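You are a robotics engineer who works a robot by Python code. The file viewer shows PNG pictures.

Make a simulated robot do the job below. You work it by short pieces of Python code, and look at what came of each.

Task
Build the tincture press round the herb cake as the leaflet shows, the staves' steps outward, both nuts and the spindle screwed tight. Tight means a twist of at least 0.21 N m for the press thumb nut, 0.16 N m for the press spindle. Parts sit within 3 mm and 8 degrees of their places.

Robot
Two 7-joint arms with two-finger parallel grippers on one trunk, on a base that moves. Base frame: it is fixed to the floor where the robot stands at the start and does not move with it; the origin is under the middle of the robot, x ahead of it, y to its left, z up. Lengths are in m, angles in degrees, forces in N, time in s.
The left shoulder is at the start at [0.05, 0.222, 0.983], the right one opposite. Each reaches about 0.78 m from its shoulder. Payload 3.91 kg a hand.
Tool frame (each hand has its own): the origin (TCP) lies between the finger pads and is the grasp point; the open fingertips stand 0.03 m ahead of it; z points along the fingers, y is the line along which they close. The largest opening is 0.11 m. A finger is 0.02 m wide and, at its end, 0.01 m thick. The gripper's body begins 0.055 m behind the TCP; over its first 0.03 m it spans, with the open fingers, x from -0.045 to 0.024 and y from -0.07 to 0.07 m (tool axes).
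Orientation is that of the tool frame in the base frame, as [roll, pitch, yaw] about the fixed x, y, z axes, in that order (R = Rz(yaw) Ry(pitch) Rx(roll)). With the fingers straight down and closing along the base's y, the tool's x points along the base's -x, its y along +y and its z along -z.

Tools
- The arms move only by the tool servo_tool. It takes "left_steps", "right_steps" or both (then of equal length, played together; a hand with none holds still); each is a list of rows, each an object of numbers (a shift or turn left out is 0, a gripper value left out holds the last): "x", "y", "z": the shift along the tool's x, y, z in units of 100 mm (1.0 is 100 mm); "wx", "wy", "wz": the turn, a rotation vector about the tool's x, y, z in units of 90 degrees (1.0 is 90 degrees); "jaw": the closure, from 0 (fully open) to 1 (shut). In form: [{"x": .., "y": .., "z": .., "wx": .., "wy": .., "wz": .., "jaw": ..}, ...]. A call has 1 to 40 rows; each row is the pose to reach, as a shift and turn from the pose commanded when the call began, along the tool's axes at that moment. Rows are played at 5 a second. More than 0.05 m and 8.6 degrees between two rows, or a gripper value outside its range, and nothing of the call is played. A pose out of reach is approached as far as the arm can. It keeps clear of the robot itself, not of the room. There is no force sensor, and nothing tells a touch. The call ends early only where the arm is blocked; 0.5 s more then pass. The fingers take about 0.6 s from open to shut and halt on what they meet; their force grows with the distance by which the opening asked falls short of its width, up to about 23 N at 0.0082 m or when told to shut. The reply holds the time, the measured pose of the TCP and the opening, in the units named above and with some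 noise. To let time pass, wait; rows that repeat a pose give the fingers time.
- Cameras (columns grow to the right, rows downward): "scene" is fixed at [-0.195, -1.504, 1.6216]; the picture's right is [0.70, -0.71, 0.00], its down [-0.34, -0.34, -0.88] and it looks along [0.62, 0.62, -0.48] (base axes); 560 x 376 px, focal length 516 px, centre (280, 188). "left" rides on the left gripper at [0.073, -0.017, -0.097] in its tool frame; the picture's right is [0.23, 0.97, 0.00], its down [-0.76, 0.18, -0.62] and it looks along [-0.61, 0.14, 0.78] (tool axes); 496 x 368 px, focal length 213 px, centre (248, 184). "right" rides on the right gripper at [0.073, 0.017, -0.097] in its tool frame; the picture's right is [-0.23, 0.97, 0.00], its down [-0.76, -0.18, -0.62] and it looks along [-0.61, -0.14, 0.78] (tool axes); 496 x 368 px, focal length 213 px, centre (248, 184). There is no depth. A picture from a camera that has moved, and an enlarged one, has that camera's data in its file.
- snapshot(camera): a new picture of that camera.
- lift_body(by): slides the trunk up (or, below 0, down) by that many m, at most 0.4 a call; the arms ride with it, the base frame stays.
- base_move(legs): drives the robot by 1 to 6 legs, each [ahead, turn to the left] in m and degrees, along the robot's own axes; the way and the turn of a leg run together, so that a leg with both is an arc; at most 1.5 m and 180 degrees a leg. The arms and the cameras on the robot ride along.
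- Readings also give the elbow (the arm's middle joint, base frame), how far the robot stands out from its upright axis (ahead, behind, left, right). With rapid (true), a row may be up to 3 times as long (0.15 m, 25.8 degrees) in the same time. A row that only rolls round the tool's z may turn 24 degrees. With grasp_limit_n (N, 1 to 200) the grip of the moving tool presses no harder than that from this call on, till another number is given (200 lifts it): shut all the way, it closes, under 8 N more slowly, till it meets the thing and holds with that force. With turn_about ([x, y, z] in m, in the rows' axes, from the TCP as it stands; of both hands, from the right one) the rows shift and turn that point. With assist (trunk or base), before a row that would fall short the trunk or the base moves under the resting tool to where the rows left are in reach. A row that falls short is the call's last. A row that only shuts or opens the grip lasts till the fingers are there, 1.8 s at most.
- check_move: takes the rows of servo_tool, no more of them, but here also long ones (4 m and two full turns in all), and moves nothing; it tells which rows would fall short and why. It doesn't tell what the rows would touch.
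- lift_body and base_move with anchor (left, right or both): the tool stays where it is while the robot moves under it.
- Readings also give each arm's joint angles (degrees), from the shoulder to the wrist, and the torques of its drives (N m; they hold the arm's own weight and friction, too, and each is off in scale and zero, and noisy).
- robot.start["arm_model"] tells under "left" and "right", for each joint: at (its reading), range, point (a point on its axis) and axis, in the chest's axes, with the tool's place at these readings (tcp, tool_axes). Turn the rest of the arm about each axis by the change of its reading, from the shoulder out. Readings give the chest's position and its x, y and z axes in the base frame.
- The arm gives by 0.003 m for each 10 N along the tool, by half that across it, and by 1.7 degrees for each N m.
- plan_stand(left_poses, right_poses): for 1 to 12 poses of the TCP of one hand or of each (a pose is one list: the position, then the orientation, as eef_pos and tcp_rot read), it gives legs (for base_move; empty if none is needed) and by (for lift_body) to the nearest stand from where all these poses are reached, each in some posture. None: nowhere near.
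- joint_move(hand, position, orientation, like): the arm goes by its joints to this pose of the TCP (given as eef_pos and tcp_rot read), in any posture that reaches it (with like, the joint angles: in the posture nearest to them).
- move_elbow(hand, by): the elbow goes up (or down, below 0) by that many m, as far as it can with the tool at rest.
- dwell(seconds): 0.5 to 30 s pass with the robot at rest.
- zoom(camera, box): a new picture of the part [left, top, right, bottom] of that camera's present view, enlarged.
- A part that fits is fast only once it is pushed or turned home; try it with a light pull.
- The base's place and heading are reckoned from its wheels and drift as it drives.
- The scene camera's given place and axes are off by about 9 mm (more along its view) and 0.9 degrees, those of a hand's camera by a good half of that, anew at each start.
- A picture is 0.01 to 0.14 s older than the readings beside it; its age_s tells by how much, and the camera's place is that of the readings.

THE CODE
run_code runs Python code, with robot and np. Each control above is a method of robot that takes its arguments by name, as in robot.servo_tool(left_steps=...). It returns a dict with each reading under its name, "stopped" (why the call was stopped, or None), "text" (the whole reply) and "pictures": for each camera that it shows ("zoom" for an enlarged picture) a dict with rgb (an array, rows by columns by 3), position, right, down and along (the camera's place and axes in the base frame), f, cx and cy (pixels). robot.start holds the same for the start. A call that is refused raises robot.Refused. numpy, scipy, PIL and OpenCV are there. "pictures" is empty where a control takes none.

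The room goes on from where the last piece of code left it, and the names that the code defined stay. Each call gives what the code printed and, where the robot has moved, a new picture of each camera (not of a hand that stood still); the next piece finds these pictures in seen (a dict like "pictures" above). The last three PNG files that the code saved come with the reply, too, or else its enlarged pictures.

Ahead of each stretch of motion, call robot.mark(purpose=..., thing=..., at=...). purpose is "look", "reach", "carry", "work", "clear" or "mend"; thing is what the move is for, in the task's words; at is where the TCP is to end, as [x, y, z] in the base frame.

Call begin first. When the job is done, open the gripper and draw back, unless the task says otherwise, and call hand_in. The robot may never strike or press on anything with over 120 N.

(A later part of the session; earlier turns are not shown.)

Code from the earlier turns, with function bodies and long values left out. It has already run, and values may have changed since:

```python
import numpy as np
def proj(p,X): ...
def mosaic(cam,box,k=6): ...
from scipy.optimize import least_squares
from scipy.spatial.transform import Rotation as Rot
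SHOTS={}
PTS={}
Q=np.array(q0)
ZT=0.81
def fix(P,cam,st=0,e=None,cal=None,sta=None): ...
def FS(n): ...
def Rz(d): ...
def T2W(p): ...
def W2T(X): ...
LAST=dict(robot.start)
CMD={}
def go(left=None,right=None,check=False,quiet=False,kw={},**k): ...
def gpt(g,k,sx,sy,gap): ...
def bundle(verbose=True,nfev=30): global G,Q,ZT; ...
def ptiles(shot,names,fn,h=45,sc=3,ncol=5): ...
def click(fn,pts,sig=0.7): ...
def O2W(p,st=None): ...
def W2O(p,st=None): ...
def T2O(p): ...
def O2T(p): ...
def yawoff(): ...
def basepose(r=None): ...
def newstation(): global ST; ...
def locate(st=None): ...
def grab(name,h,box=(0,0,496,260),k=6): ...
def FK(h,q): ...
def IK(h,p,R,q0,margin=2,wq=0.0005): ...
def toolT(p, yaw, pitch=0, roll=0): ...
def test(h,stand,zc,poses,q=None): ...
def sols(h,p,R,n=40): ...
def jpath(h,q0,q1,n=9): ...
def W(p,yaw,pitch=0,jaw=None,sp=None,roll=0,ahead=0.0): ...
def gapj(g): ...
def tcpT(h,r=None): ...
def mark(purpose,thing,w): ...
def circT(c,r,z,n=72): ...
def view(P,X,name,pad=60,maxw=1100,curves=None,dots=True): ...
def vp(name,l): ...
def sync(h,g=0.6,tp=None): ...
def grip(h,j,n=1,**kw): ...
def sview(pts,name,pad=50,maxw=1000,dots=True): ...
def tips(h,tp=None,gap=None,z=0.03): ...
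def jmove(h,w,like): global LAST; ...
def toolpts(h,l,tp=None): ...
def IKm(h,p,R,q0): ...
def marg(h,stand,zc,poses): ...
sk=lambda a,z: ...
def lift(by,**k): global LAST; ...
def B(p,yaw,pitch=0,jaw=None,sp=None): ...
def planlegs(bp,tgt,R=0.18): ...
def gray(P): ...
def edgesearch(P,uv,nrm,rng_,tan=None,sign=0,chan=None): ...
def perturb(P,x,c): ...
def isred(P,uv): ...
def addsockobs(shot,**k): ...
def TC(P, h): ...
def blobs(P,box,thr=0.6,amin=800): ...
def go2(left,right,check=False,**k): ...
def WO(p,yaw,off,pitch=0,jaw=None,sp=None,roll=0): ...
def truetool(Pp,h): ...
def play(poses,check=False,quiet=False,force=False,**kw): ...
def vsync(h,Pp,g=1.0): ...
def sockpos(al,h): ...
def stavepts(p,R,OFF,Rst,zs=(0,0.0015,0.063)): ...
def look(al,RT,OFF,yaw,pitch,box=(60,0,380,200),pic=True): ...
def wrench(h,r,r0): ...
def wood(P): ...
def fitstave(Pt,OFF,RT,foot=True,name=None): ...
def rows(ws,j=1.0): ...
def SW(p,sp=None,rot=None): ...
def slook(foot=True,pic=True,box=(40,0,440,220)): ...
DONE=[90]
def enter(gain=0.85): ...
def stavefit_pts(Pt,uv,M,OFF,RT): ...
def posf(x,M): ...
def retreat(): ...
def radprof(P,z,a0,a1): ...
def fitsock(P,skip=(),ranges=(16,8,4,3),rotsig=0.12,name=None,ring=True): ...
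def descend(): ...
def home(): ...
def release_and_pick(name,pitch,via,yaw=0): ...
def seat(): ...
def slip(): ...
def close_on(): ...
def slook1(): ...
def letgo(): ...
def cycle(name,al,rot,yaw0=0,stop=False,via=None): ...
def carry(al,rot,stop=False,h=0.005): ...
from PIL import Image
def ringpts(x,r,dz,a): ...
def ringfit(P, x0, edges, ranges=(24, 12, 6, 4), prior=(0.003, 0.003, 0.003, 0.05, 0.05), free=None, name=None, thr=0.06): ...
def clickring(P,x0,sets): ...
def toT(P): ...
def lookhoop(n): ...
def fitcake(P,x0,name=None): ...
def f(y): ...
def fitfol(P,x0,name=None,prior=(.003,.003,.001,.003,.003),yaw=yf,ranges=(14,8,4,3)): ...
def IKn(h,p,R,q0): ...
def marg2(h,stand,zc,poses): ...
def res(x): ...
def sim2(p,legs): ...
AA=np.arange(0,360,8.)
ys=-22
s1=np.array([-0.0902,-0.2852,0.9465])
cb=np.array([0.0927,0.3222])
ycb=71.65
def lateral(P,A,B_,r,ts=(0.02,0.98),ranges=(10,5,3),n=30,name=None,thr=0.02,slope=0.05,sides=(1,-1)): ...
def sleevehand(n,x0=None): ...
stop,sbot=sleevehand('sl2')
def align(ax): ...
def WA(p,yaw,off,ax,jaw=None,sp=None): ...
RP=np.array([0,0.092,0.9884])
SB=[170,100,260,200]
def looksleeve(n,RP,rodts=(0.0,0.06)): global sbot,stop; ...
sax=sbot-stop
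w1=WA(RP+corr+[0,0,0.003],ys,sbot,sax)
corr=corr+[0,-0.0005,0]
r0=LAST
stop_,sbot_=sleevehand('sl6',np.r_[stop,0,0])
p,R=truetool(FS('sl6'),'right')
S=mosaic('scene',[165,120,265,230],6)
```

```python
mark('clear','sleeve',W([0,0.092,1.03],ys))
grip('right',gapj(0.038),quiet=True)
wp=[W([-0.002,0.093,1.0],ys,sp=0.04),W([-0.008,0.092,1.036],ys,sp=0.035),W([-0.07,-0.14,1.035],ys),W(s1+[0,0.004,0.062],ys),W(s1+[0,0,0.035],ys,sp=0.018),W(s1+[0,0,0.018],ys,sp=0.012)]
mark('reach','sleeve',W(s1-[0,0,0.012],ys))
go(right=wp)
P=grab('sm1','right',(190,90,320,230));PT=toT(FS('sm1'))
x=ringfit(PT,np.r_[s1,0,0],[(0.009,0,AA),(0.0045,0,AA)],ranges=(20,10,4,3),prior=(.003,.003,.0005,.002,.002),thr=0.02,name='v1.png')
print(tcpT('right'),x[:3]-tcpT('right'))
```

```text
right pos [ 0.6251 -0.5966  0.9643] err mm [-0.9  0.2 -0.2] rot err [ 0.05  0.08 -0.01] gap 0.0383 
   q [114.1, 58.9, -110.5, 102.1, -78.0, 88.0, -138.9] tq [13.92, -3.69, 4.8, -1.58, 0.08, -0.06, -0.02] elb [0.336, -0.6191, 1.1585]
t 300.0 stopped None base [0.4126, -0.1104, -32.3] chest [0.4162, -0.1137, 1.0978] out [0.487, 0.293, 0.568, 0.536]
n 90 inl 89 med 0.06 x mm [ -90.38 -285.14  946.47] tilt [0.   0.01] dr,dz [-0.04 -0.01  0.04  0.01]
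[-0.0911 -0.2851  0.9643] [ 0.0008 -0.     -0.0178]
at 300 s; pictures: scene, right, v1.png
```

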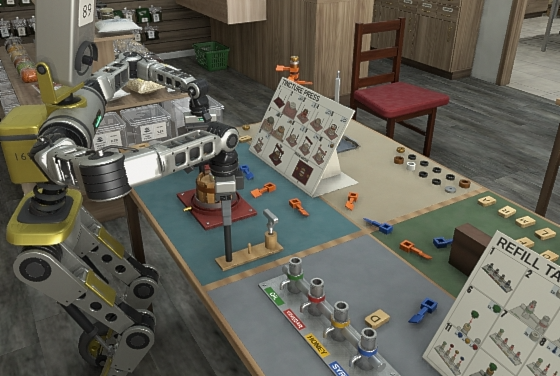

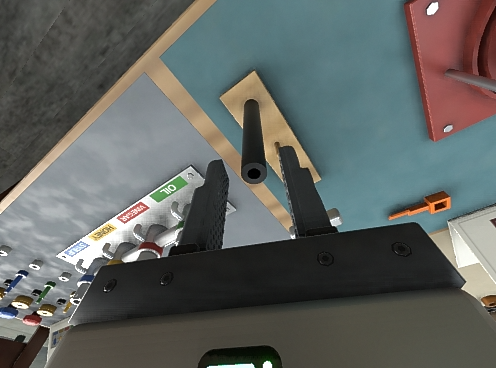

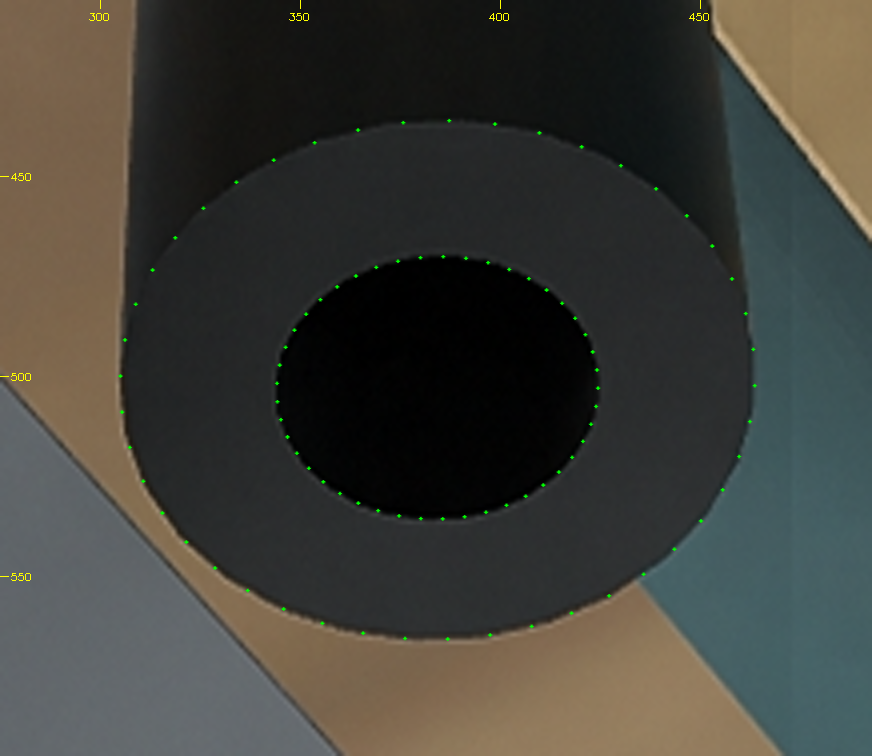

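```python
g=s1+[0.0005,-0.0003,-0.0110]
go(right=[W(g+[0,0,0.012],ys,sp=0.014,jaw=gapj(0.032)),W(g,ys,sp=0.008,jaw=gapj(0.028))],quiet=True)
print(tcpT('right')-s1)
grip('right',1.0,grasp_limit_n=14);assert 0.014<LAST['right_finger_gap']<0.019
RM=np.array([0,-0.092,0.9884])
mark('carry','sleeve',W([0,-0.092,0.941],ys))
stop=np.array([0,0,s1[2]-tcpT('right')[2]])*-1;sbot=stop+[0,0,0.14];sax=sbot-stop;print(stop)
wp=[W(g+[0,0,0.015],ys,sp=0.009),W(g+[0,0,0.05],ys,sp=0.02),WA([-0.06,-0.21,0.96],ys,sbot,sax),WA([-0.012,-0.115,1.018],ys,sbot,sax,sp=0.035),WA(RM+[0,0,0.022],ys,sbot,sax,sp=0.016),WA(RM+[0,0,0.010],ys,sbot,sax,sp=0.006)]
go(right=wp)
SB=[190,115,270,215]
d=looksleeve('sm2',RM)
```

```text
[ 0.0016  0.0009 -0.0136]
right pos [ 0.6277 -0.5962  0.9329] err mm [ 1.2  1.  -2.6] rot err [ 0.05  0.08 -0.01] gap 0.0165 
   q [110.5, 59.1, -111.5, 102.8, -80.7, 84.2, -138.3] tq [14.12, -2.17, 4.91, -1.12, 0.09, -0.03, -0.01] elb [0.3399, -0.6209, 1.1522]
t 301.9 stopped None base [0.4126, -0.1104, -32.3] chest [0.4163, -0.1136, 1.0978] out [0.488, 0.293, 0.568, 0.537]
[-0.     -0.     -0.0136]
right pos [ 0.7503 -0.4225  1.1246] err mm [-0.8  1.7 -0.2] rot err [-0.03  0.14 -0.11] gap 0.0164 
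   q [124.5, 21.1, -99.6, 79.2, -59.0, 99.4, -121.6] tq [16.96, 0.92, 4.19, -2.78, 0.09, -0.07, -0.01] elb [0.4897, -0.527, 1.2608]
t 305.2 stopped None base [0.4126, -0.1104, -32.3] chest [0.4148, -0.1127, 1.0989] out [0.498, 0.293, 0.568, 0.377]
n 69 inl 69 med 0.07 x mm [  0.91   0.03 -13.23] tilt [0.   0.03] dr,dz [-0.03 -0.    0.03  0.01]
n 32 inl 32 med 0.07 x mm [ -0.2   -0.08 126.77] tilt [0. 0.] dr,dz [-0.01 -0.  ]
by joints: bottom [-0.0009 -0.0917  0.9981] top [-0.0016 -0.091   1.1381]
  lat n 60 inl 58 shift mm [ 0.14  0.13 -0.26] normal [-0.54 -0.84 -0.  ]
  lat n 60 inl 59 shift mm [-0.53 -1.23 -0.21] normal [-0.92  0.4  -0.01]
  lat n 28 inl 28 shift mm [-0.08 -0.08 -0.11] normal [ 0.91 -0.4   0.  ]
offset mm [-0.28  0.05]
at 305 s; pictures: scene, right, v1.png, v2.png
```

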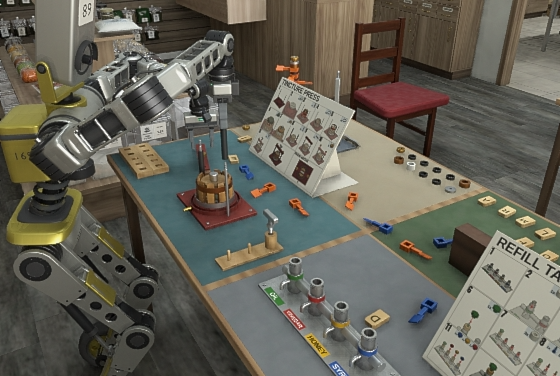

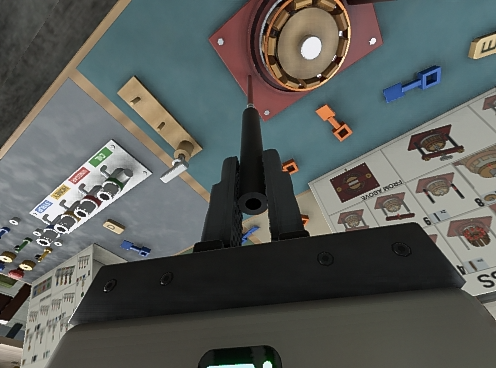

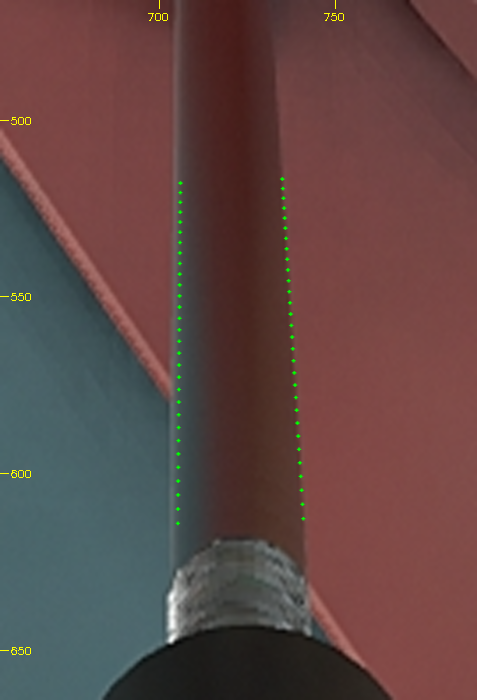

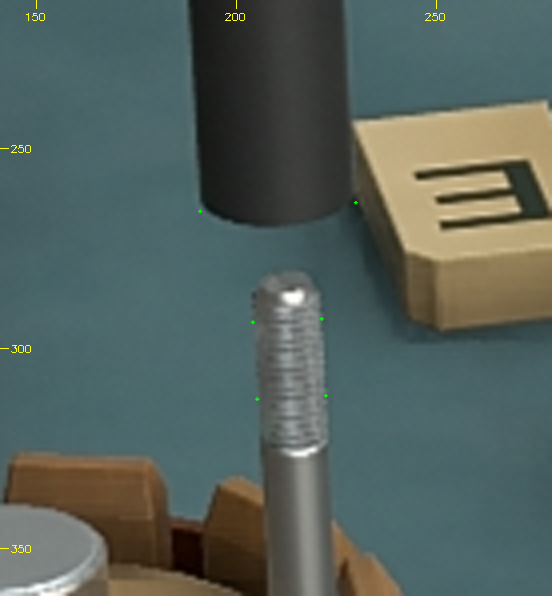

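```python
def rel(h,d,jaw=None,sp=None):
    p,R=CMD[h];return (p+Rz(yawoff())@np.array(d,float),R,jaw,sp)
r0=LAST;z0=tcpT('right')[2]
go(right=[rel('right',[0.0002,0,-0.017],sp=0.0045)])
F=wrench('right',LAST,r0);dz=tcpT('right')[2]-z0;print(F,dz)
grab('sm3','right',(210,70,300,230));st_,sb_=sleevehand('sm3',np.r_[stop,0,0])
if abs(st_[2]-stop[2])<0.001 and F[2]<6 and dz<-0.015:
    r0=LAST;zb=tcpT('right')[2]-sb_[2];print('bottom',zb)
    T_=zb-0.8125
    go(right=[rel('right',[0,0,-0.025],sp=0.014),rel('right',[0,0,-T_+0.018],sp=0.024),rel('right',[0,0,-T_],sp=0.009)])
    print(wrench('right',LAST,r0))
    grab('sm4','right',(130,0,380,230));stop_,sbot_=sleevehand('sm4',np.r_[stop,0,0])
    p,R=truetool(FS('sm4'),'right');print(W2T(p+R@sbot_),W2T(p+R@stop_))
S=mosaic('scene',[175,130,275,240],6);Image.fromarray(S['rgb']).resize((900,990)).save('v3.png')
```

```text
right pos [ 0.7514 -0.4233  1.1065] err mm [ 0.1  0.9 -1.3] rot err [-0.03  0.14 -0.11] gap 0.0164 
   q [122.9, 21.8, -100.1, 81.6, -60.3, 97.3, -120.6] tq [17.15, -0.09, 4.32, -3.0, 0.08, -0.06, 0.0] elb [0.4887, -0.5333, 1.2511]
t 306.6 stopped None base [0.4126, -0.1104, -32.3] chest [0.4148, -0.1126, 1.0989] out [0.498, 0.293, 0.568, 0.381]
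[0.4 1.  0.2] -0.018100000000000005
n 69 inl 69 med 0.05 x mm [  0.85   0.02 -13.17] tilt [0.01 0.  ] dr,dz [-0.03 -0.    0.04  0.  ]
n 32 inl 32 med 0.05 x mm [ -0.2   -0.08 126.83] tilt [ 0. -0.] dr,dz [-0.02  0.  ]
bottom 0.9796741547769671
right pos [ 0.7515 -0.4245  0.9399] err mm [ 0.2 -0.3 -0.7] rot err [-0.03  0.14 -0.11] gap 0.0164 
   q [109.0, 24.7, -109.2, 94.6, -73.4, 78.3, -114.3] tq [17.97, -0.08, 4.86, -1.46, 0.18, -0.04, 0.0] elb [0.5021, -0.5617, 1.1836]
t 308.9 stopped None base [0.4126, -0.1104, -32.3] chest [0.4154, -0.1125, 1.1004] out [0.496, 0.293, 0.568, 0.397]
[-2.1  0.9  2.3]
n 67 inl 60 med 0.24 x mm [  0.61  -0.07 -13.61] tilt [-0.01  0.13] dr,dz [ 0.01 -0.03  0.04  0.02]
n 32 inl 32 med 0.08 x mm [ -1.34  -0.15 126.39] tilt [ 0. -0.] dr,dz [-0. -0.]
[ 0.0007 -0.0935  0.814 ] [-0.0007 -0.0925  0.954 ]
at 309 s; pictures: scene, right, v1.png, v3.png
```

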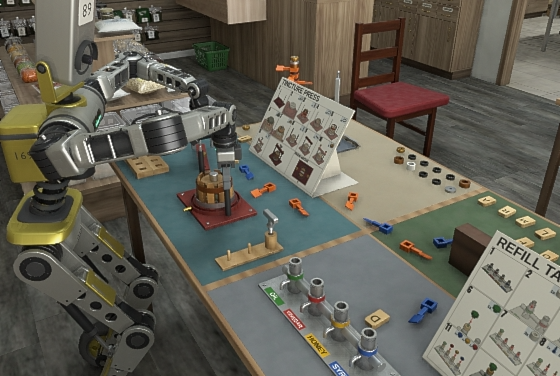

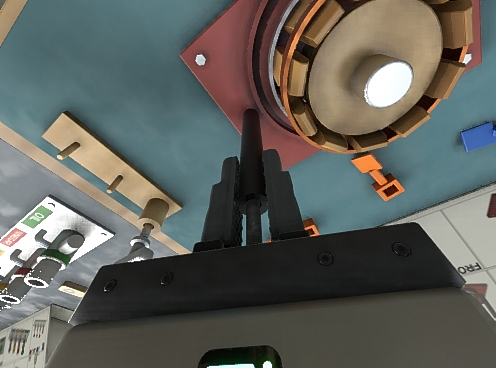

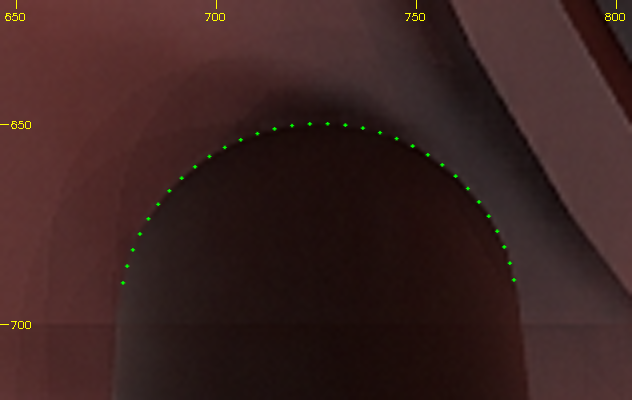

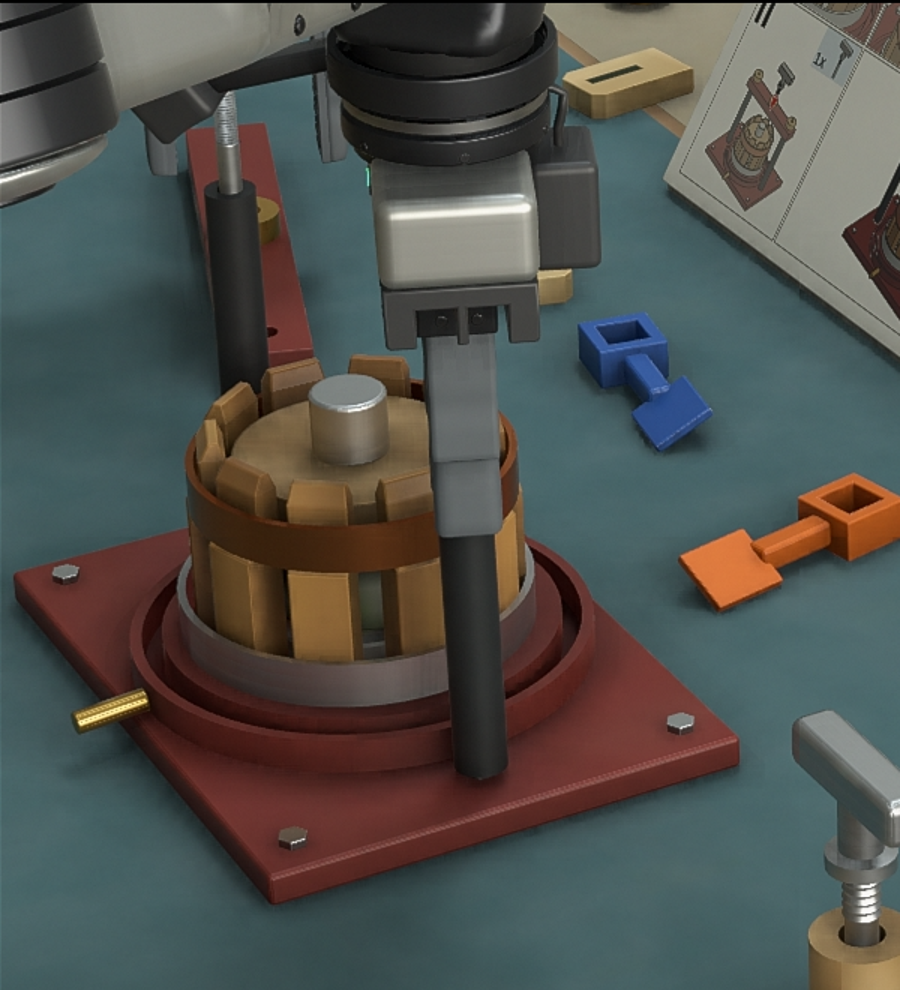

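```python
P=grab('cb1','left',(200,0,350,235));PL=toT(FS('cb1'))
def barmodel(x,top=True):
    # x: centre of top face xyz, yaw(deg), tilt along, tilt across
    R=Rz(x[3])@Rot.from_rotvec([x[5],x[4],0]).as_matrix();return lambda pts:np.array(x[:3])+np.array(pts)@R.T
def circ(cx,r,z,a): a=np.radians(a);return np.stack([cx+r*np.cos(a),r*np.sin(a),z+0*a],1)
def line(a,b,n): return np.linspace(a,b,n)
def shapefit(P,x0,curves,prior,ranges=(10,5,3),name=None,thr=0.03,extra=None):
    """curves(e)-> list of point arrays in the body frame; e: shape parameters (prior extra)"""
    ne=0 if extra is None else len(extra);x=np.r_[x0,np.zeros(ne)].astype(float);x00=x.copy();pr=np.r_[prior,extra if ne else []]
    def model(y):
        m=barmodel(y[:6]);cs=[m(c) for c in curves(y[6:])];return np.vstack(cs),np.vstack([np.gradient(c,axis=0) for c in cs])
    for rg in ranges:
        X,Tn=model(x);uv=proj(P,X);tn=proj(P,X+Tn*0.01)-uv;tn/=np.linalg.norm(tn,axis=1)[:,None];nr=np.stack([-tn[:,1],tn[:,0]],1)
        H_,W_=P['rgb'].shape[:2];ins=(uv[:,0]>rg+3)&(uv[:,1]>rg+3)&(uv[:,0]<W_-rg-3)&(uv[:,1]<H_-rg-3)
        off,st,_=edgesearch(P,uv,nr,rg);m=uv+nr*off[:,None];ok=(st>thr)&ins
        f=lambda y:np.r_[((proj(P,model(y)[0][ok])-m[ok])*nr[ok]).sum(1),(y-x00)/pr]
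        s=least_squares(f,x,x_scale=np.r_[[1e-3]*3,0.3,0.01,0.01,[1e-3]*ne],loss='cauchy',f_scale=max(1.2,rg/3));x=s.x
    e=s.fun[:ok.sum()];print('n',ok.sum(),'inl',(np.abs(e)<1.5).sum(),'med',np.median(np.abs(e)).round(2),'xyz mm',np.round(x[:3]*1e3,2),'yaw',round(x[3],2),'tilt',np.round(np.degrees(x[4:6]),2),'shape',np.round(x[6:]*1e3,2))
    if name: view(P,model(x)[0][ins],name,pad=40,maxw=1100)
    return x
A36=np.arange(0,360,10.)
def barcurves(e):
    w=0.017+e[0]
    return [line([-0.075,w,0],[-0.02,w,0],20),line([-0.075,-w,0],[-0.02,-w,0],20),line([0.03,w,0],[0.108,w,0],16),line([0.03,-w,0],[0.108,-w,0],16),circ(0.092,0.0046+e[1],0,A36),circ(0,0.015+e[2],0.010+e[3],A36),circ(0,0.0068+e[4],0.010+e[3],A36),line([0.11+e[5],-0.015,0],[0.11+e[5],0.015,0],8)]
xb=shapefit(PL,[*cb,0.8170,ycb,0,0],barcurves,[.003,.003,.001,1,.002,.002],ranges=(16,8,4,3),name='v1.png',extra=[.001]*6)
print(tcpT('left'))
```

```text
n 188 inl 188 med 0.1 xyz mm [ 92.72 322.38 818.45] yaw 71.77 tilt [-0.05 -0.03] shape [-0.07  0.18 -1.09  0.46 -0.29 -0.15]
[0.0961 0.3233 0.8798]
at 309 s; pictures: v1.png
```

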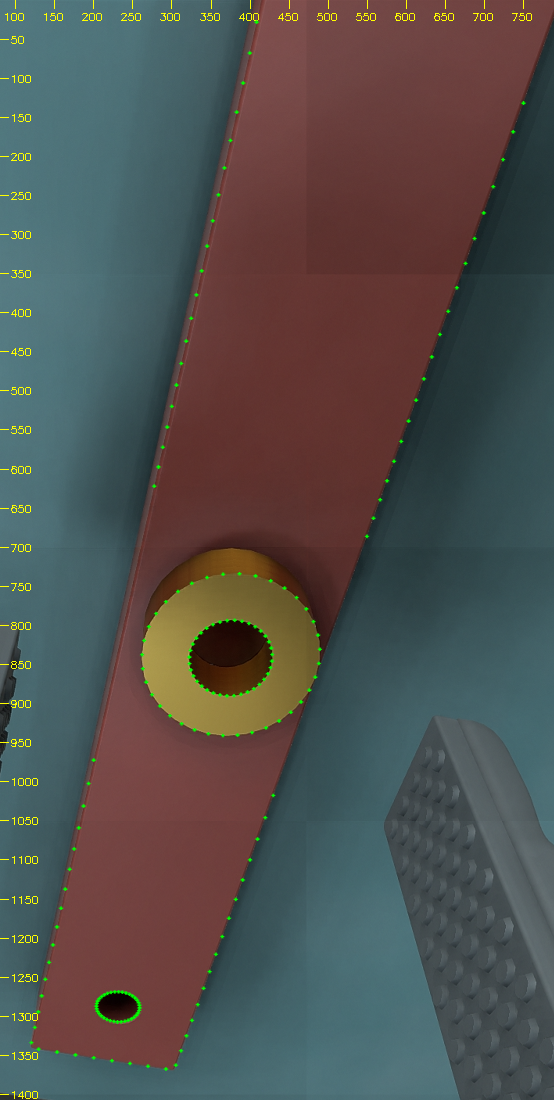

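```python
BE=xb[6:].copy()
mark('clear','sleeve',W([-0.24,-0.36,1.0],-60))
grip('right',gapj(0.038),quiet=True)
wr=[W([-0.002,-0.091,1.0],ys,sp=0.04),W([-0.008,-0.092,1.036],ys,sp=0.035),W([-0.12,-0.2,1.03],-40),W([-0.24,-0.36,1.0],-60)]
g=np.r_[xb[:2]+[-0.0022,-0.0006],0.8335];ycb=xb[3]
wl=[W(g+[0,0,0.014],ycb,sp=0.014,jaw=gapj(0.052)),W(g,ycb,sp=0.006,jaw=gapj(0.046))]
mark('reach','crossbar',W(g,ycb))
go2(wl,wr)
print(tcpT('left')-xb[:3])
S=mosaic('scene',[175,130,275,240],6);Image.fromarray(S['rgb']).resize((900,990)).save('v3.png')
```

```text
left pos [ 0.9192 -0.0335  0.8322] err mm [ 1.   1.4 -1.3] rot err [0.1  0.17 0.22] gap 0.046 
   q [96.5, 72.4, -112.8, 112.1, -94.4, 74.0, -46.3] tq [8.71, -0.7, 5.53, 0.35, 0.01, 0.0, 0.04] elb [0.8162, 0.2246, 1.1037]
right pos [ 0.4656 -0.6425  1.0003] err mm [ 0.8 -0.5  0.3] rot err [-0.03  0.09 -0.11] gap 0.0386 
   q [128.2, 89.8, -110.1, 114.2, -82.3, 106.5, -116.2] tq [6.62, -7.38, 4.55, -0.67, 0.02, 0.01, 0.02] elb [0.1938, -0.5884, 1.1026]
t 312.3 stopped None base [0.4126, -0.1104, -32.3] chest [0.4153, -0.1125, 1.0999] out [0.44, 0.293, 0.567, 0.578]
[-0.0015  0.001   0.0137]
at 312 s; pictures: scene, right, left, v3.png
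```

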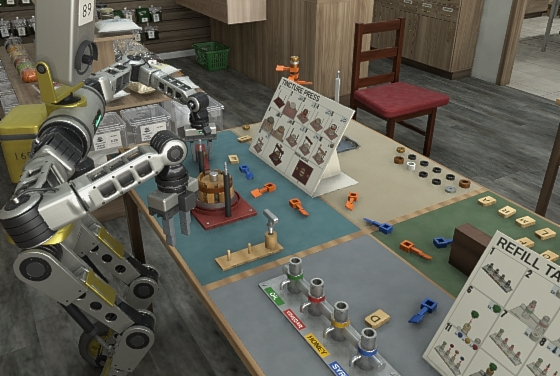

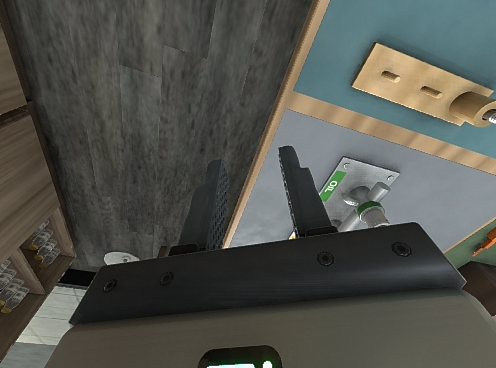

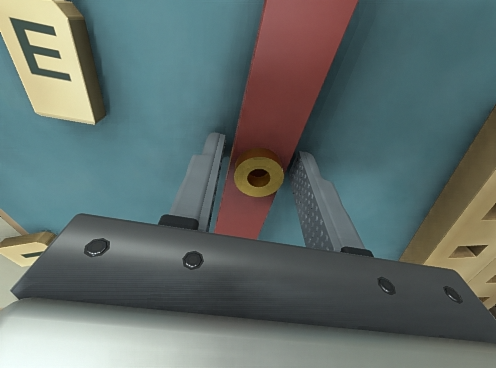

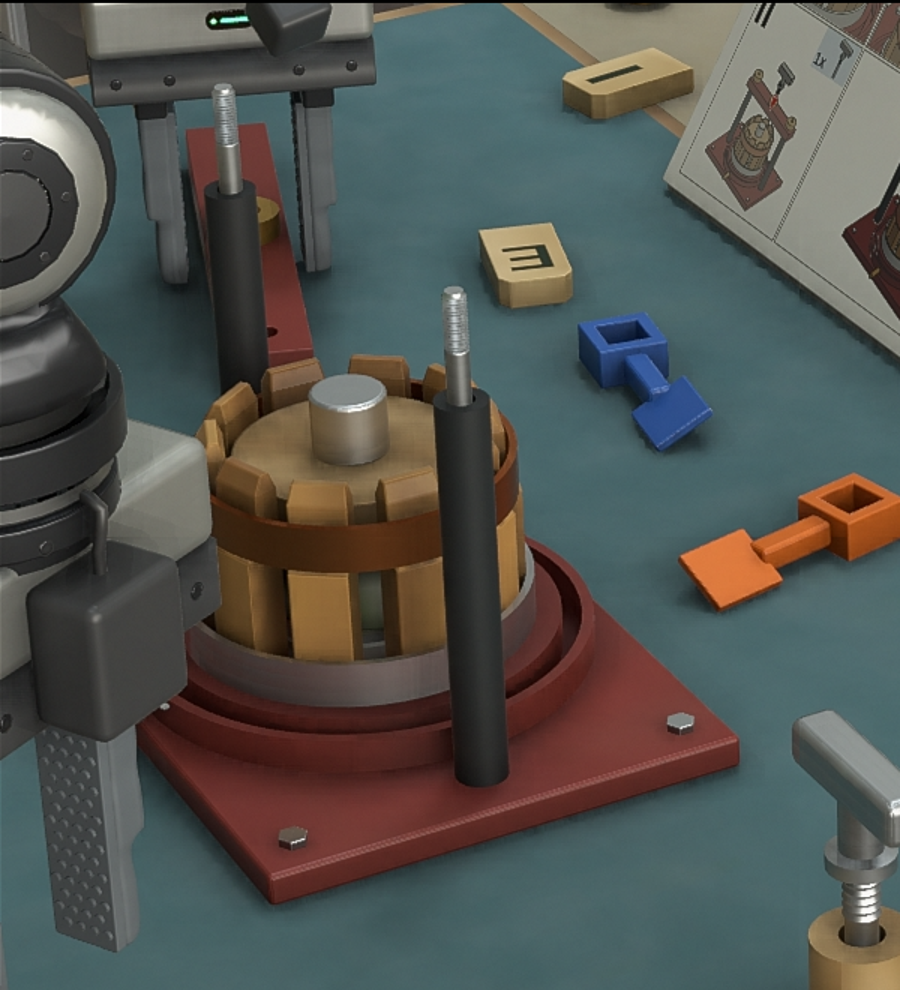

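```python
grip('left',1.0,grasp_limit_n=200);assert 0.030<LAST['left_finger_gap']<0.036
offb=np.array([0,0,tcpT('left')[2]-ZT])
mark('carry','crossbar',WO([0,0,0.9523],90,offb))
wl=[WO([g[0],g[1],ZT+0.025],ycb,offb,sp=0.016),WO([0.085,0.305,0.92],74,offb),WO([0.06,0.25,1.008],79,offb),WO([0.015,0.08,1.022],87,offb),WO([0,0,1.014],90,offb,sp=0.03),WO([0,0,0.999],90,offb,sp=0.008)]
go(left=wl)
def barcurves2(e):
    e=e+BE;w=0.017+e[0]
    return [line([-0.07,w,0],[-0.02,w,0],24),line([-0.07,-w,0],[-0.02,-w,0],24),line([0.03,w,0],[0.06,w,0],10),line([0.035,-w,0],[0.07,-w,0],10),circ(0,0.015+e[2],0.010+e[3],A36),circ(0,0.0068+e[4],0.010+e[3],A36)]
def regpress(n,name=None):
    """register a hand picture on platform ring, copper hoop top and bolts"""
    Pp,info,x=fitsock(FS(n),skip=DONE,name=name);print(info);return Pp
grab('cb2','left',(130,0,400,235))
Pp=regpress('cb2');p,R=truetool(Pp,'left');c=W2T(p+R@(offb-[0,0,0.018]));print(c)
xb=shapefit(toT(Pp),[*c,90,0,0],barcurves2,[.003,.003,.001,1,.02,.02],ranges=(16,8,4,3),extra=[1e-5]*6)
view(Pp,np.vstack([[T2W(q) for c_ in barcurves2(np.zeros(6)) for q in barmodel(xb)(c_)],circT([0,0],0.068,Q[2],48),circT([0,0],0.0556,0.890,48),[PTS[k] for k in('b++','b-+','b+-','b--')]]),'v1.png',pad=30,maxw=1300)
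S=mosaic('scene',[180,125,260,195],6);Image.fromarray(S['rgb']).resize((1200,1050),Image.BICUBIC).save('v3.png')
```

```text
left pos [ 0.9195 -0.0337  0.8323] err mm [ 1.3  1.2 -1.2] rot err [0.1  0.17 0.22] gap 0.0335 
   q [96.5, 72.4, -112.8, 112.0, -94.4, 74.0, -46.3] tq [8.12, -1.2, 5.23, 0.3, 0.16, 0.13, 0.0] elb [0.8181, 0.2253, 1.1036]
t 313.1 stopped None base [0.4126, -0.1104, -32.3] chest [0.4154, -0.1125, 1.0999] out [0.44, 0.293, 0.567, 0.578]
left pos [ 0.768  -0.3348  1.031 ] err mm [-0.5 -1.   0.2] rot err [ 0.08 -0.12 -0.21] gap 0.0335 
   q [114.3, 13.9, -97.4, 89.5, -66.6, 89.3, 5.4] tq [14.21, 2.33, 6.6, -2.24, 0.0, -0.11, 0.06] elb [0.8309, -0.0553, 1.2161]
t 316.8 stopped None base [0.4126, -0.1105, -32.3] chest [0.416, -0.1133, 1.1002] out [0.484, 0.293, 0.333, 0.578]
{'n': 33, 'inl': 33, 'ring': 33, 'med': 0.2, 'd': array([ 0.67,  0.59, -0.73]), 'rot': array([-0.  ,  0.01, -0.  ]), 'ks': []}
[ 0.0008 -0.0007  1.0162]
n 131 inl 127 med 0.11 xyz mm [   0.81   -1.34 1016.31] yaw 89.46 tilt [-0.25 -0.43] shape [-0.  0. -0.  0.  0.  0.]
at 317 s; pictures: scene, left, v1.png, v3.png
```

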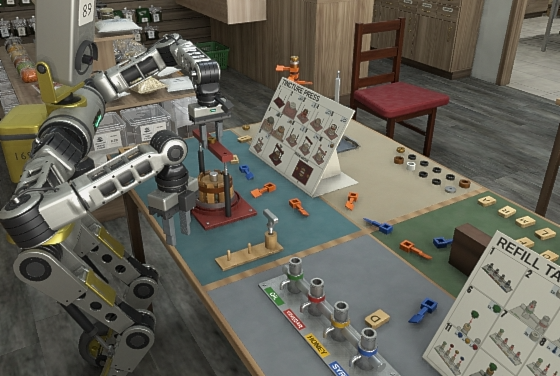

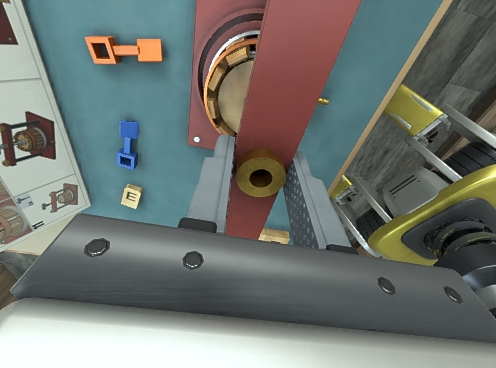

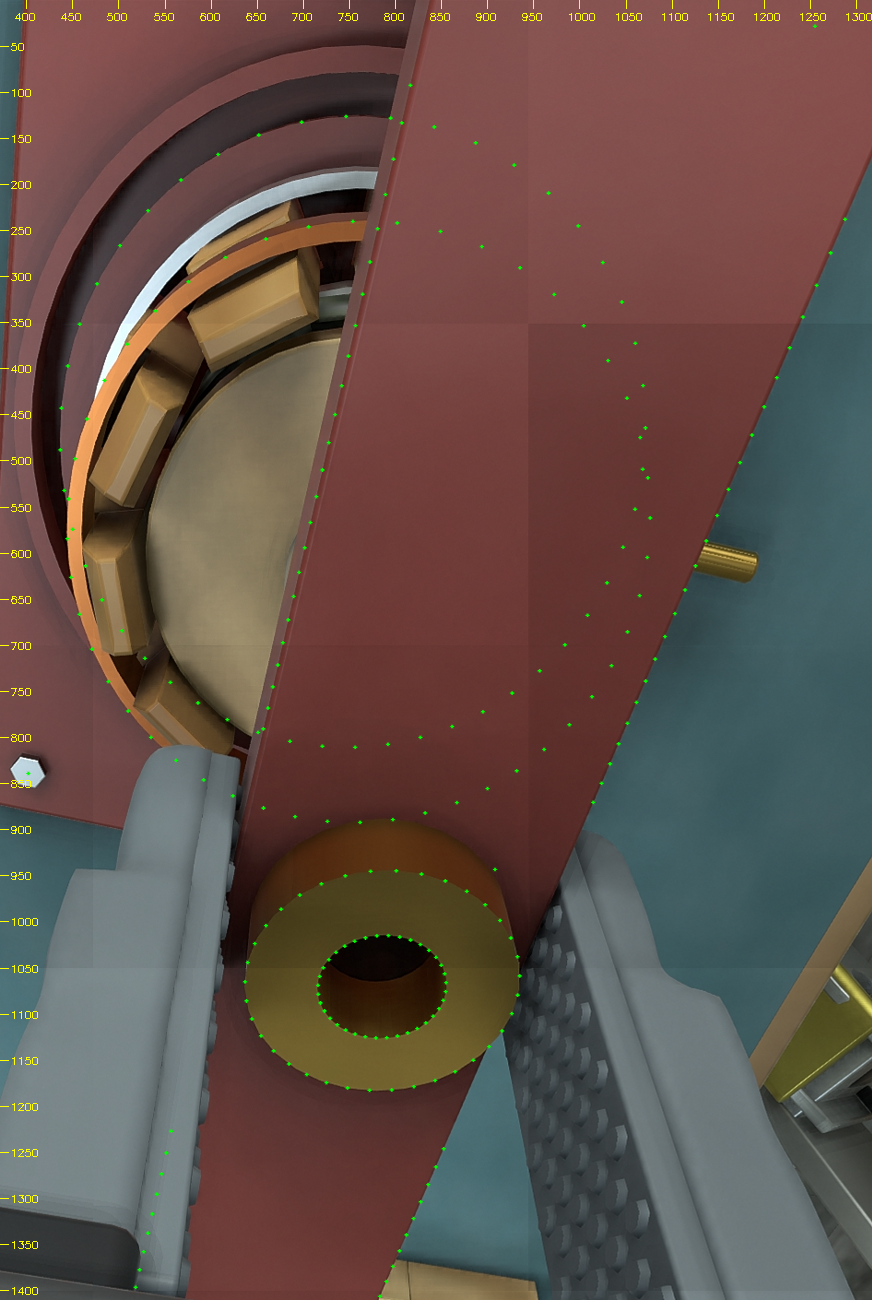

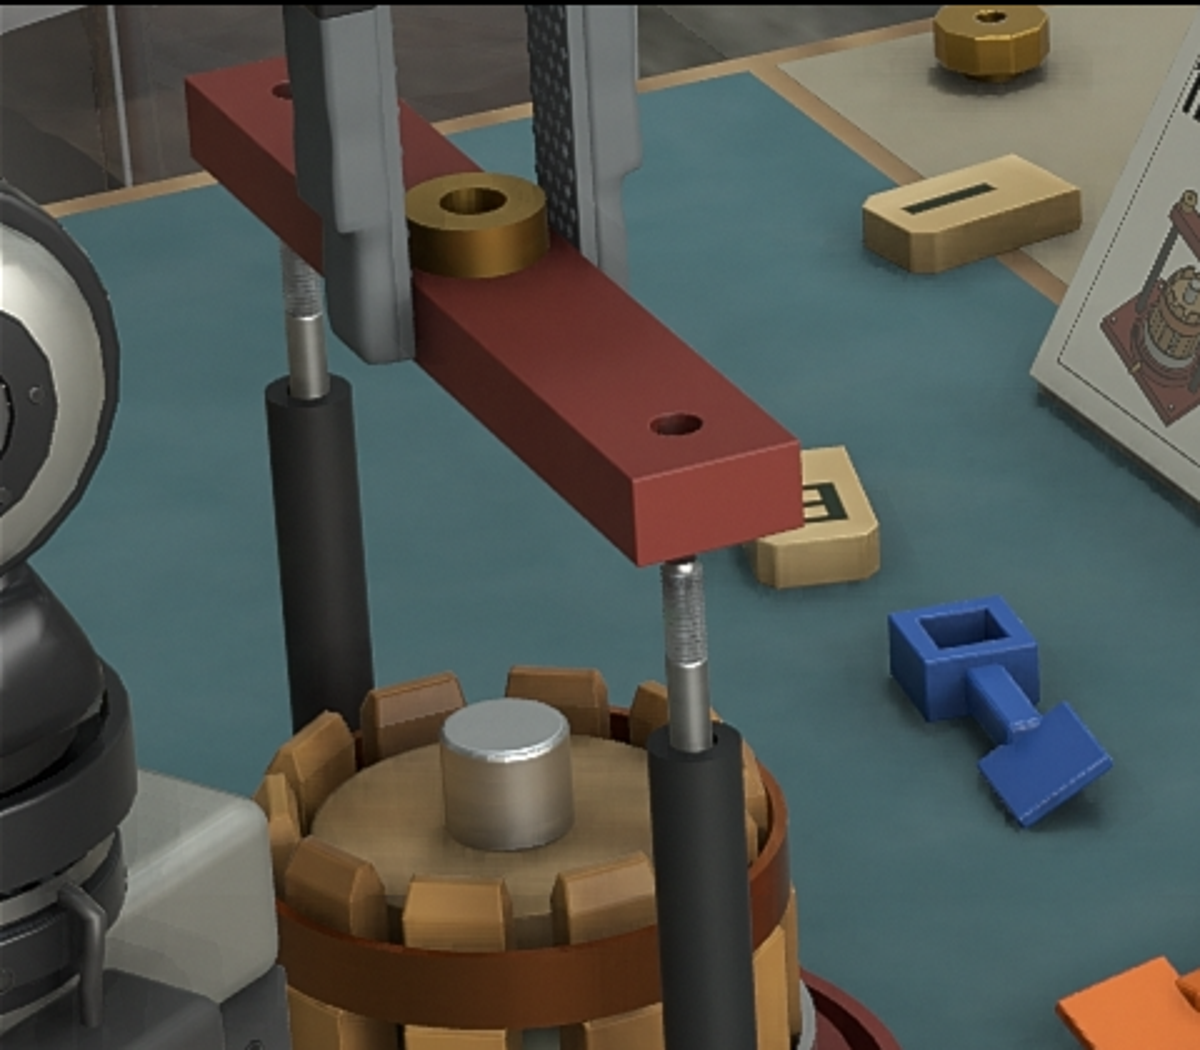

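```python
PSc=toT(fix(S,'scene'))
def barscene(e):
    w=0.0169
    return [line([-0.108,w,0],[-0.03,w,0],14),line([-0.108,w,-0.018],[-0.03,w,-0.018],14),line([0.04,w,-0.018],[0.108,w,-0.018],14),line([-0.108,-w,0],[-0.02,-w,0],14),line([-0.11,-0.015,0],[-0.11,0.015,0],8),line([-0.11,-0.015,-0.018],[-0.11,0.015,-0.018],8),line([0.11,0.002,0],[0.11,0.015,0],5),line([0.11,w,-0.002],[0.11,w,-0.016],6),line([-0.11,-w,-0.002],[-0.11,-w,-0.016],6),line([-0.11,w,-0.002],[-0.11,w,-0.016],6),circ(-0.092,0.0048,0,A36[::2]),circ(0,0.0065,0.0105,A36[::2])]
xs=shapefit(PSc,xb[:6],barscene,[.002,.002,.001,1,.005,.005],ranges=(4,3),name='v1.png',thr=0.02)
for R_ in(RP,RM): lateral(PSc,R_-[0,0,0.006],R_-[0,0,0.034],0.004,ts=(0.1,0.95),slope=0.002,ranges=(3,2.5),n=14)
for x_ in(xb,xs): print(np.round((barmodel(x_)([[0.092,0,-0.018],[-0.092,0,-0.018]])-[RP,RM])*1e3,2))
```

```text
n 131 inl 130 med 0.25 xyz mm [   5.64   10.91 1011.03] yaw 89.7 tilt [-0.43 -0.4 ] shape []
  lat n 28 inl 25 shift mm [0.29 0.29 0.05] normal [ 0.93 -0.36  0.  ]
  lat n 28 inl 28 shift mm [-0.07 -0.07 -0.06] normal [ 0.91 -0.4   0.  ]
[[ 1.82 -1.26 10.31]
 [ 0.07 -1.25  9.51]]
[[ 6.25 11.04  5.32]
 [ 5.29 11.05  3.94]]
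at 317 s; pictures: v1.png
```

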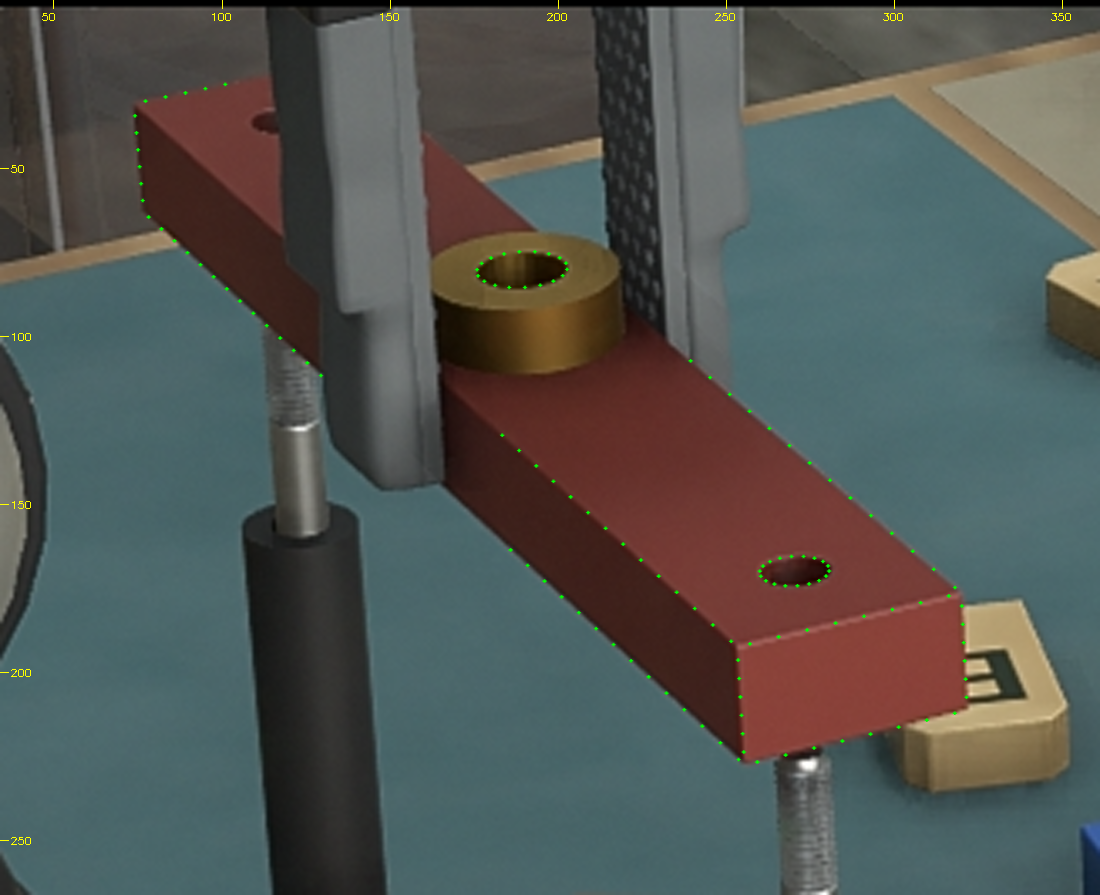

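```python
def relr(h,d,dyaw,jaw=None,sp=None):
    p,R=CMD[h];return (p+Rz(yawoff())@np.array(d,float),Rz(dyaw)@R,jaw,sp)
go(left=[relr('left',[-0.0006,0.0009,-0.0065],0.42,sp=0.0035)])
def lookbar(n):
    global xb
    grab(n,'left',(130,0,400,235))
    Pp=regpress(n);p,R=truetool(Pp,'left');c=W2T(p+R@(offb-[0,0,0.018]))
    xb=shapefit(toT(Pp),[*c,89.8,0,0],barcurves2,[.003,.003,.001,1,.02,.02],ranges=(16,8,4,3),extra=[1e-5]*6)
    print(np.round((barmodel(xb)([[0.092,0,-0.018],[-0.092,0,-0.018]])-[RP,RM])*1e3,2))
    S=mosaic('scene',[180,125,260,195],6);Image.fromarray(S['rgb']).resize((960,840),Image.BICUBIC).save('v3.png')
lookbar('cb3')
```

```text
left pos [ 0.7695 -0.3334  1.0241] err mm [ 1.4 -0.6 -0.2] rot err [ 0.06 -0.21  0.07] gap 0.0335 
   q [113.7, 14.2, -97.9, 90.1, -67.1, 88.6, 6.1] tq [13.68, 2.09, 6.48, -2.23, -0.03, -0.06, 0.03] elb [0.8332, -0.0535, 1.2145]
t 317.4 stopped None base [0.4126, -0.1104, -32.3] chest [0.416, -0.1132, 1.1002] out [0.485, 0.293, 0.335, 0.578]
{'n': 33, 'inl': 33, 'ring': 33, 'med': 0.22, 'd': array([-0.08, -0.07, -0.71]), 'rot': array([-0.,  0.,  0.]), 'ks': []}
n 131 inl 128 med 0.1 xyz mm [   1.2    -0.19 1009.2 ] yaw 90.09 tilt [-0.17 -0.49] shape [-0. -0. -0.  0.  0.  0.]
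[[ 1.21 -0.13  3.08]
 [ 1.49 -0.13  2.52]]
at 317 s; pictures: scene, left, v3.png
```

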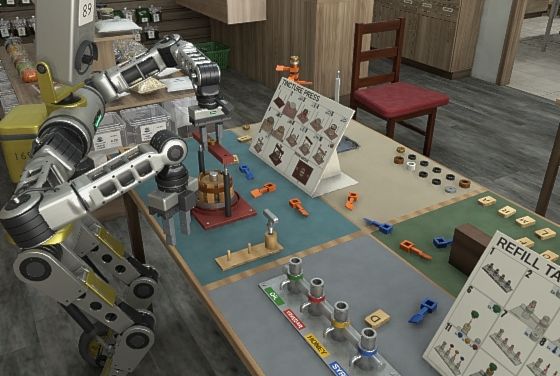

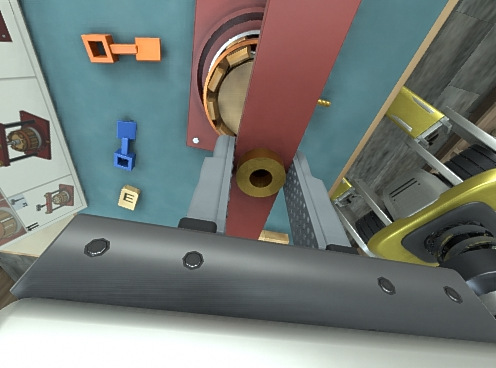

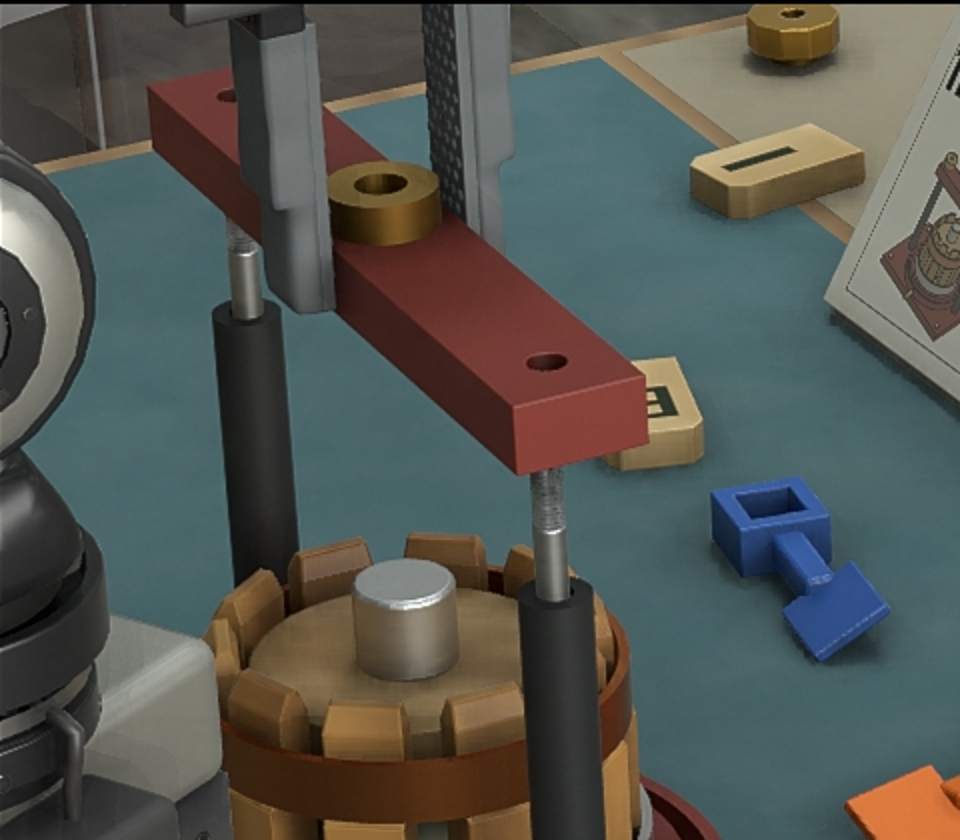

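```python
r0=LAST;z0=tcpT('left')[2]
play({'left':rows([rel('left',[-0.0012,0,-0.001]),rel('left',[-0.0012,0,-0.003]),rel('left',[-0.0012,0,-0.006]),rel('left',[-0.0012,0,-0.009])])})
F=wrench('left',LAST,r0);print(F,tcpT('left')[2]-z0)
lookbar('cb4')
zb=xb[2]-0.018
if zb<0.984 and F[2]<6 and abs(np.degrees(xb[4]))<1:
    T_=zb-0.9523
    go(left=[rel('left',[0,0,-T_+0.008],sp=0.009),rel('left',[0,0,-T_],sp=0.005)])
    print(wrench('left',LAST,r0));lookbar('cb5')
```

```text
left pos [ 0.7675 -0.3318  1.0145] err mm [ 0.6  0.8 -0.8] rot err [ 0.04 -0.31 -0.03] gap 0.0335 
   q [113.0, 14.3, -98.4, 91.3, -68.0, 87.5, 6.9] tq [13.67, 1.89, 6.56, -1.86, 0.19, -0.06, 0.03] elb [0.834, -0.056, 1.213]
t 318.5 stopped None base [0.4126, -0.1105, -32.3] chest [0.4161, -0.1133, 1.1002] out [0.482, 0.293, 0.335, 0.578]
[-1.1  0.3  0.1] -0.009600000000000053
{'n': 32, 'inl': 32, 'ring': 32, 'med': 0.22, 'd': array([-0.04, -0.22, -0.71]), 'rot': array([-0.,  0.,  0.]), 'ks': []}
n 133 inl 130 med 0.13 xyz mm [ -0.93   0.03 999.82] yaw 90.0 tilt [-0.22 -0.59] shape [ 0.  0. -0.  0.  0.  0.]
[[-0.75  0.1  -6.23]
 [-0.73  0.1  -6.93]]
left pos [ 0.7669 -0.3337  0.9834] err mm [ 0.  -1.1 -2.4] rot err [ 0.47 -0.19 -0.33] gap 0.0335 
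   q [110.2, 14.4, -100.4, 93.0, -70.8, 84.6, 7.7] tq [12.73, 0.2, 6.68, -1.67, 0.58, -0.27, 0.19] elb [0.8387, -0.0531, 1.1978]
t 319.8 stopped None base [0.4126, -0.1104, -32.3] chest [0.4161, -0.1132, 1.1002] out [0.482, 0.293, 0.336, 0.578]
[-3.4 -1.5 -1.7]
{'n': 31, 'inl': 31, 'ring': 31, 'med': 0.24, 'd': array([ 0.72,  0.67, -0.52]), 'rot': array([ 0.,  0., -0.]), 'ks': []}
n 133 inl 129 med 0.14 xyz mm [ -0.47   0.45 969.25] yaw 90.02 tilt [ 0.96 -0.26] shape [-0. -0. -0.  0.  0.  0.]
[[ -0.41   0.13 -38.69]
 [ -0.36   0.16 -35.61]]
at 320 s; pictures: scene, left, v3.png
```

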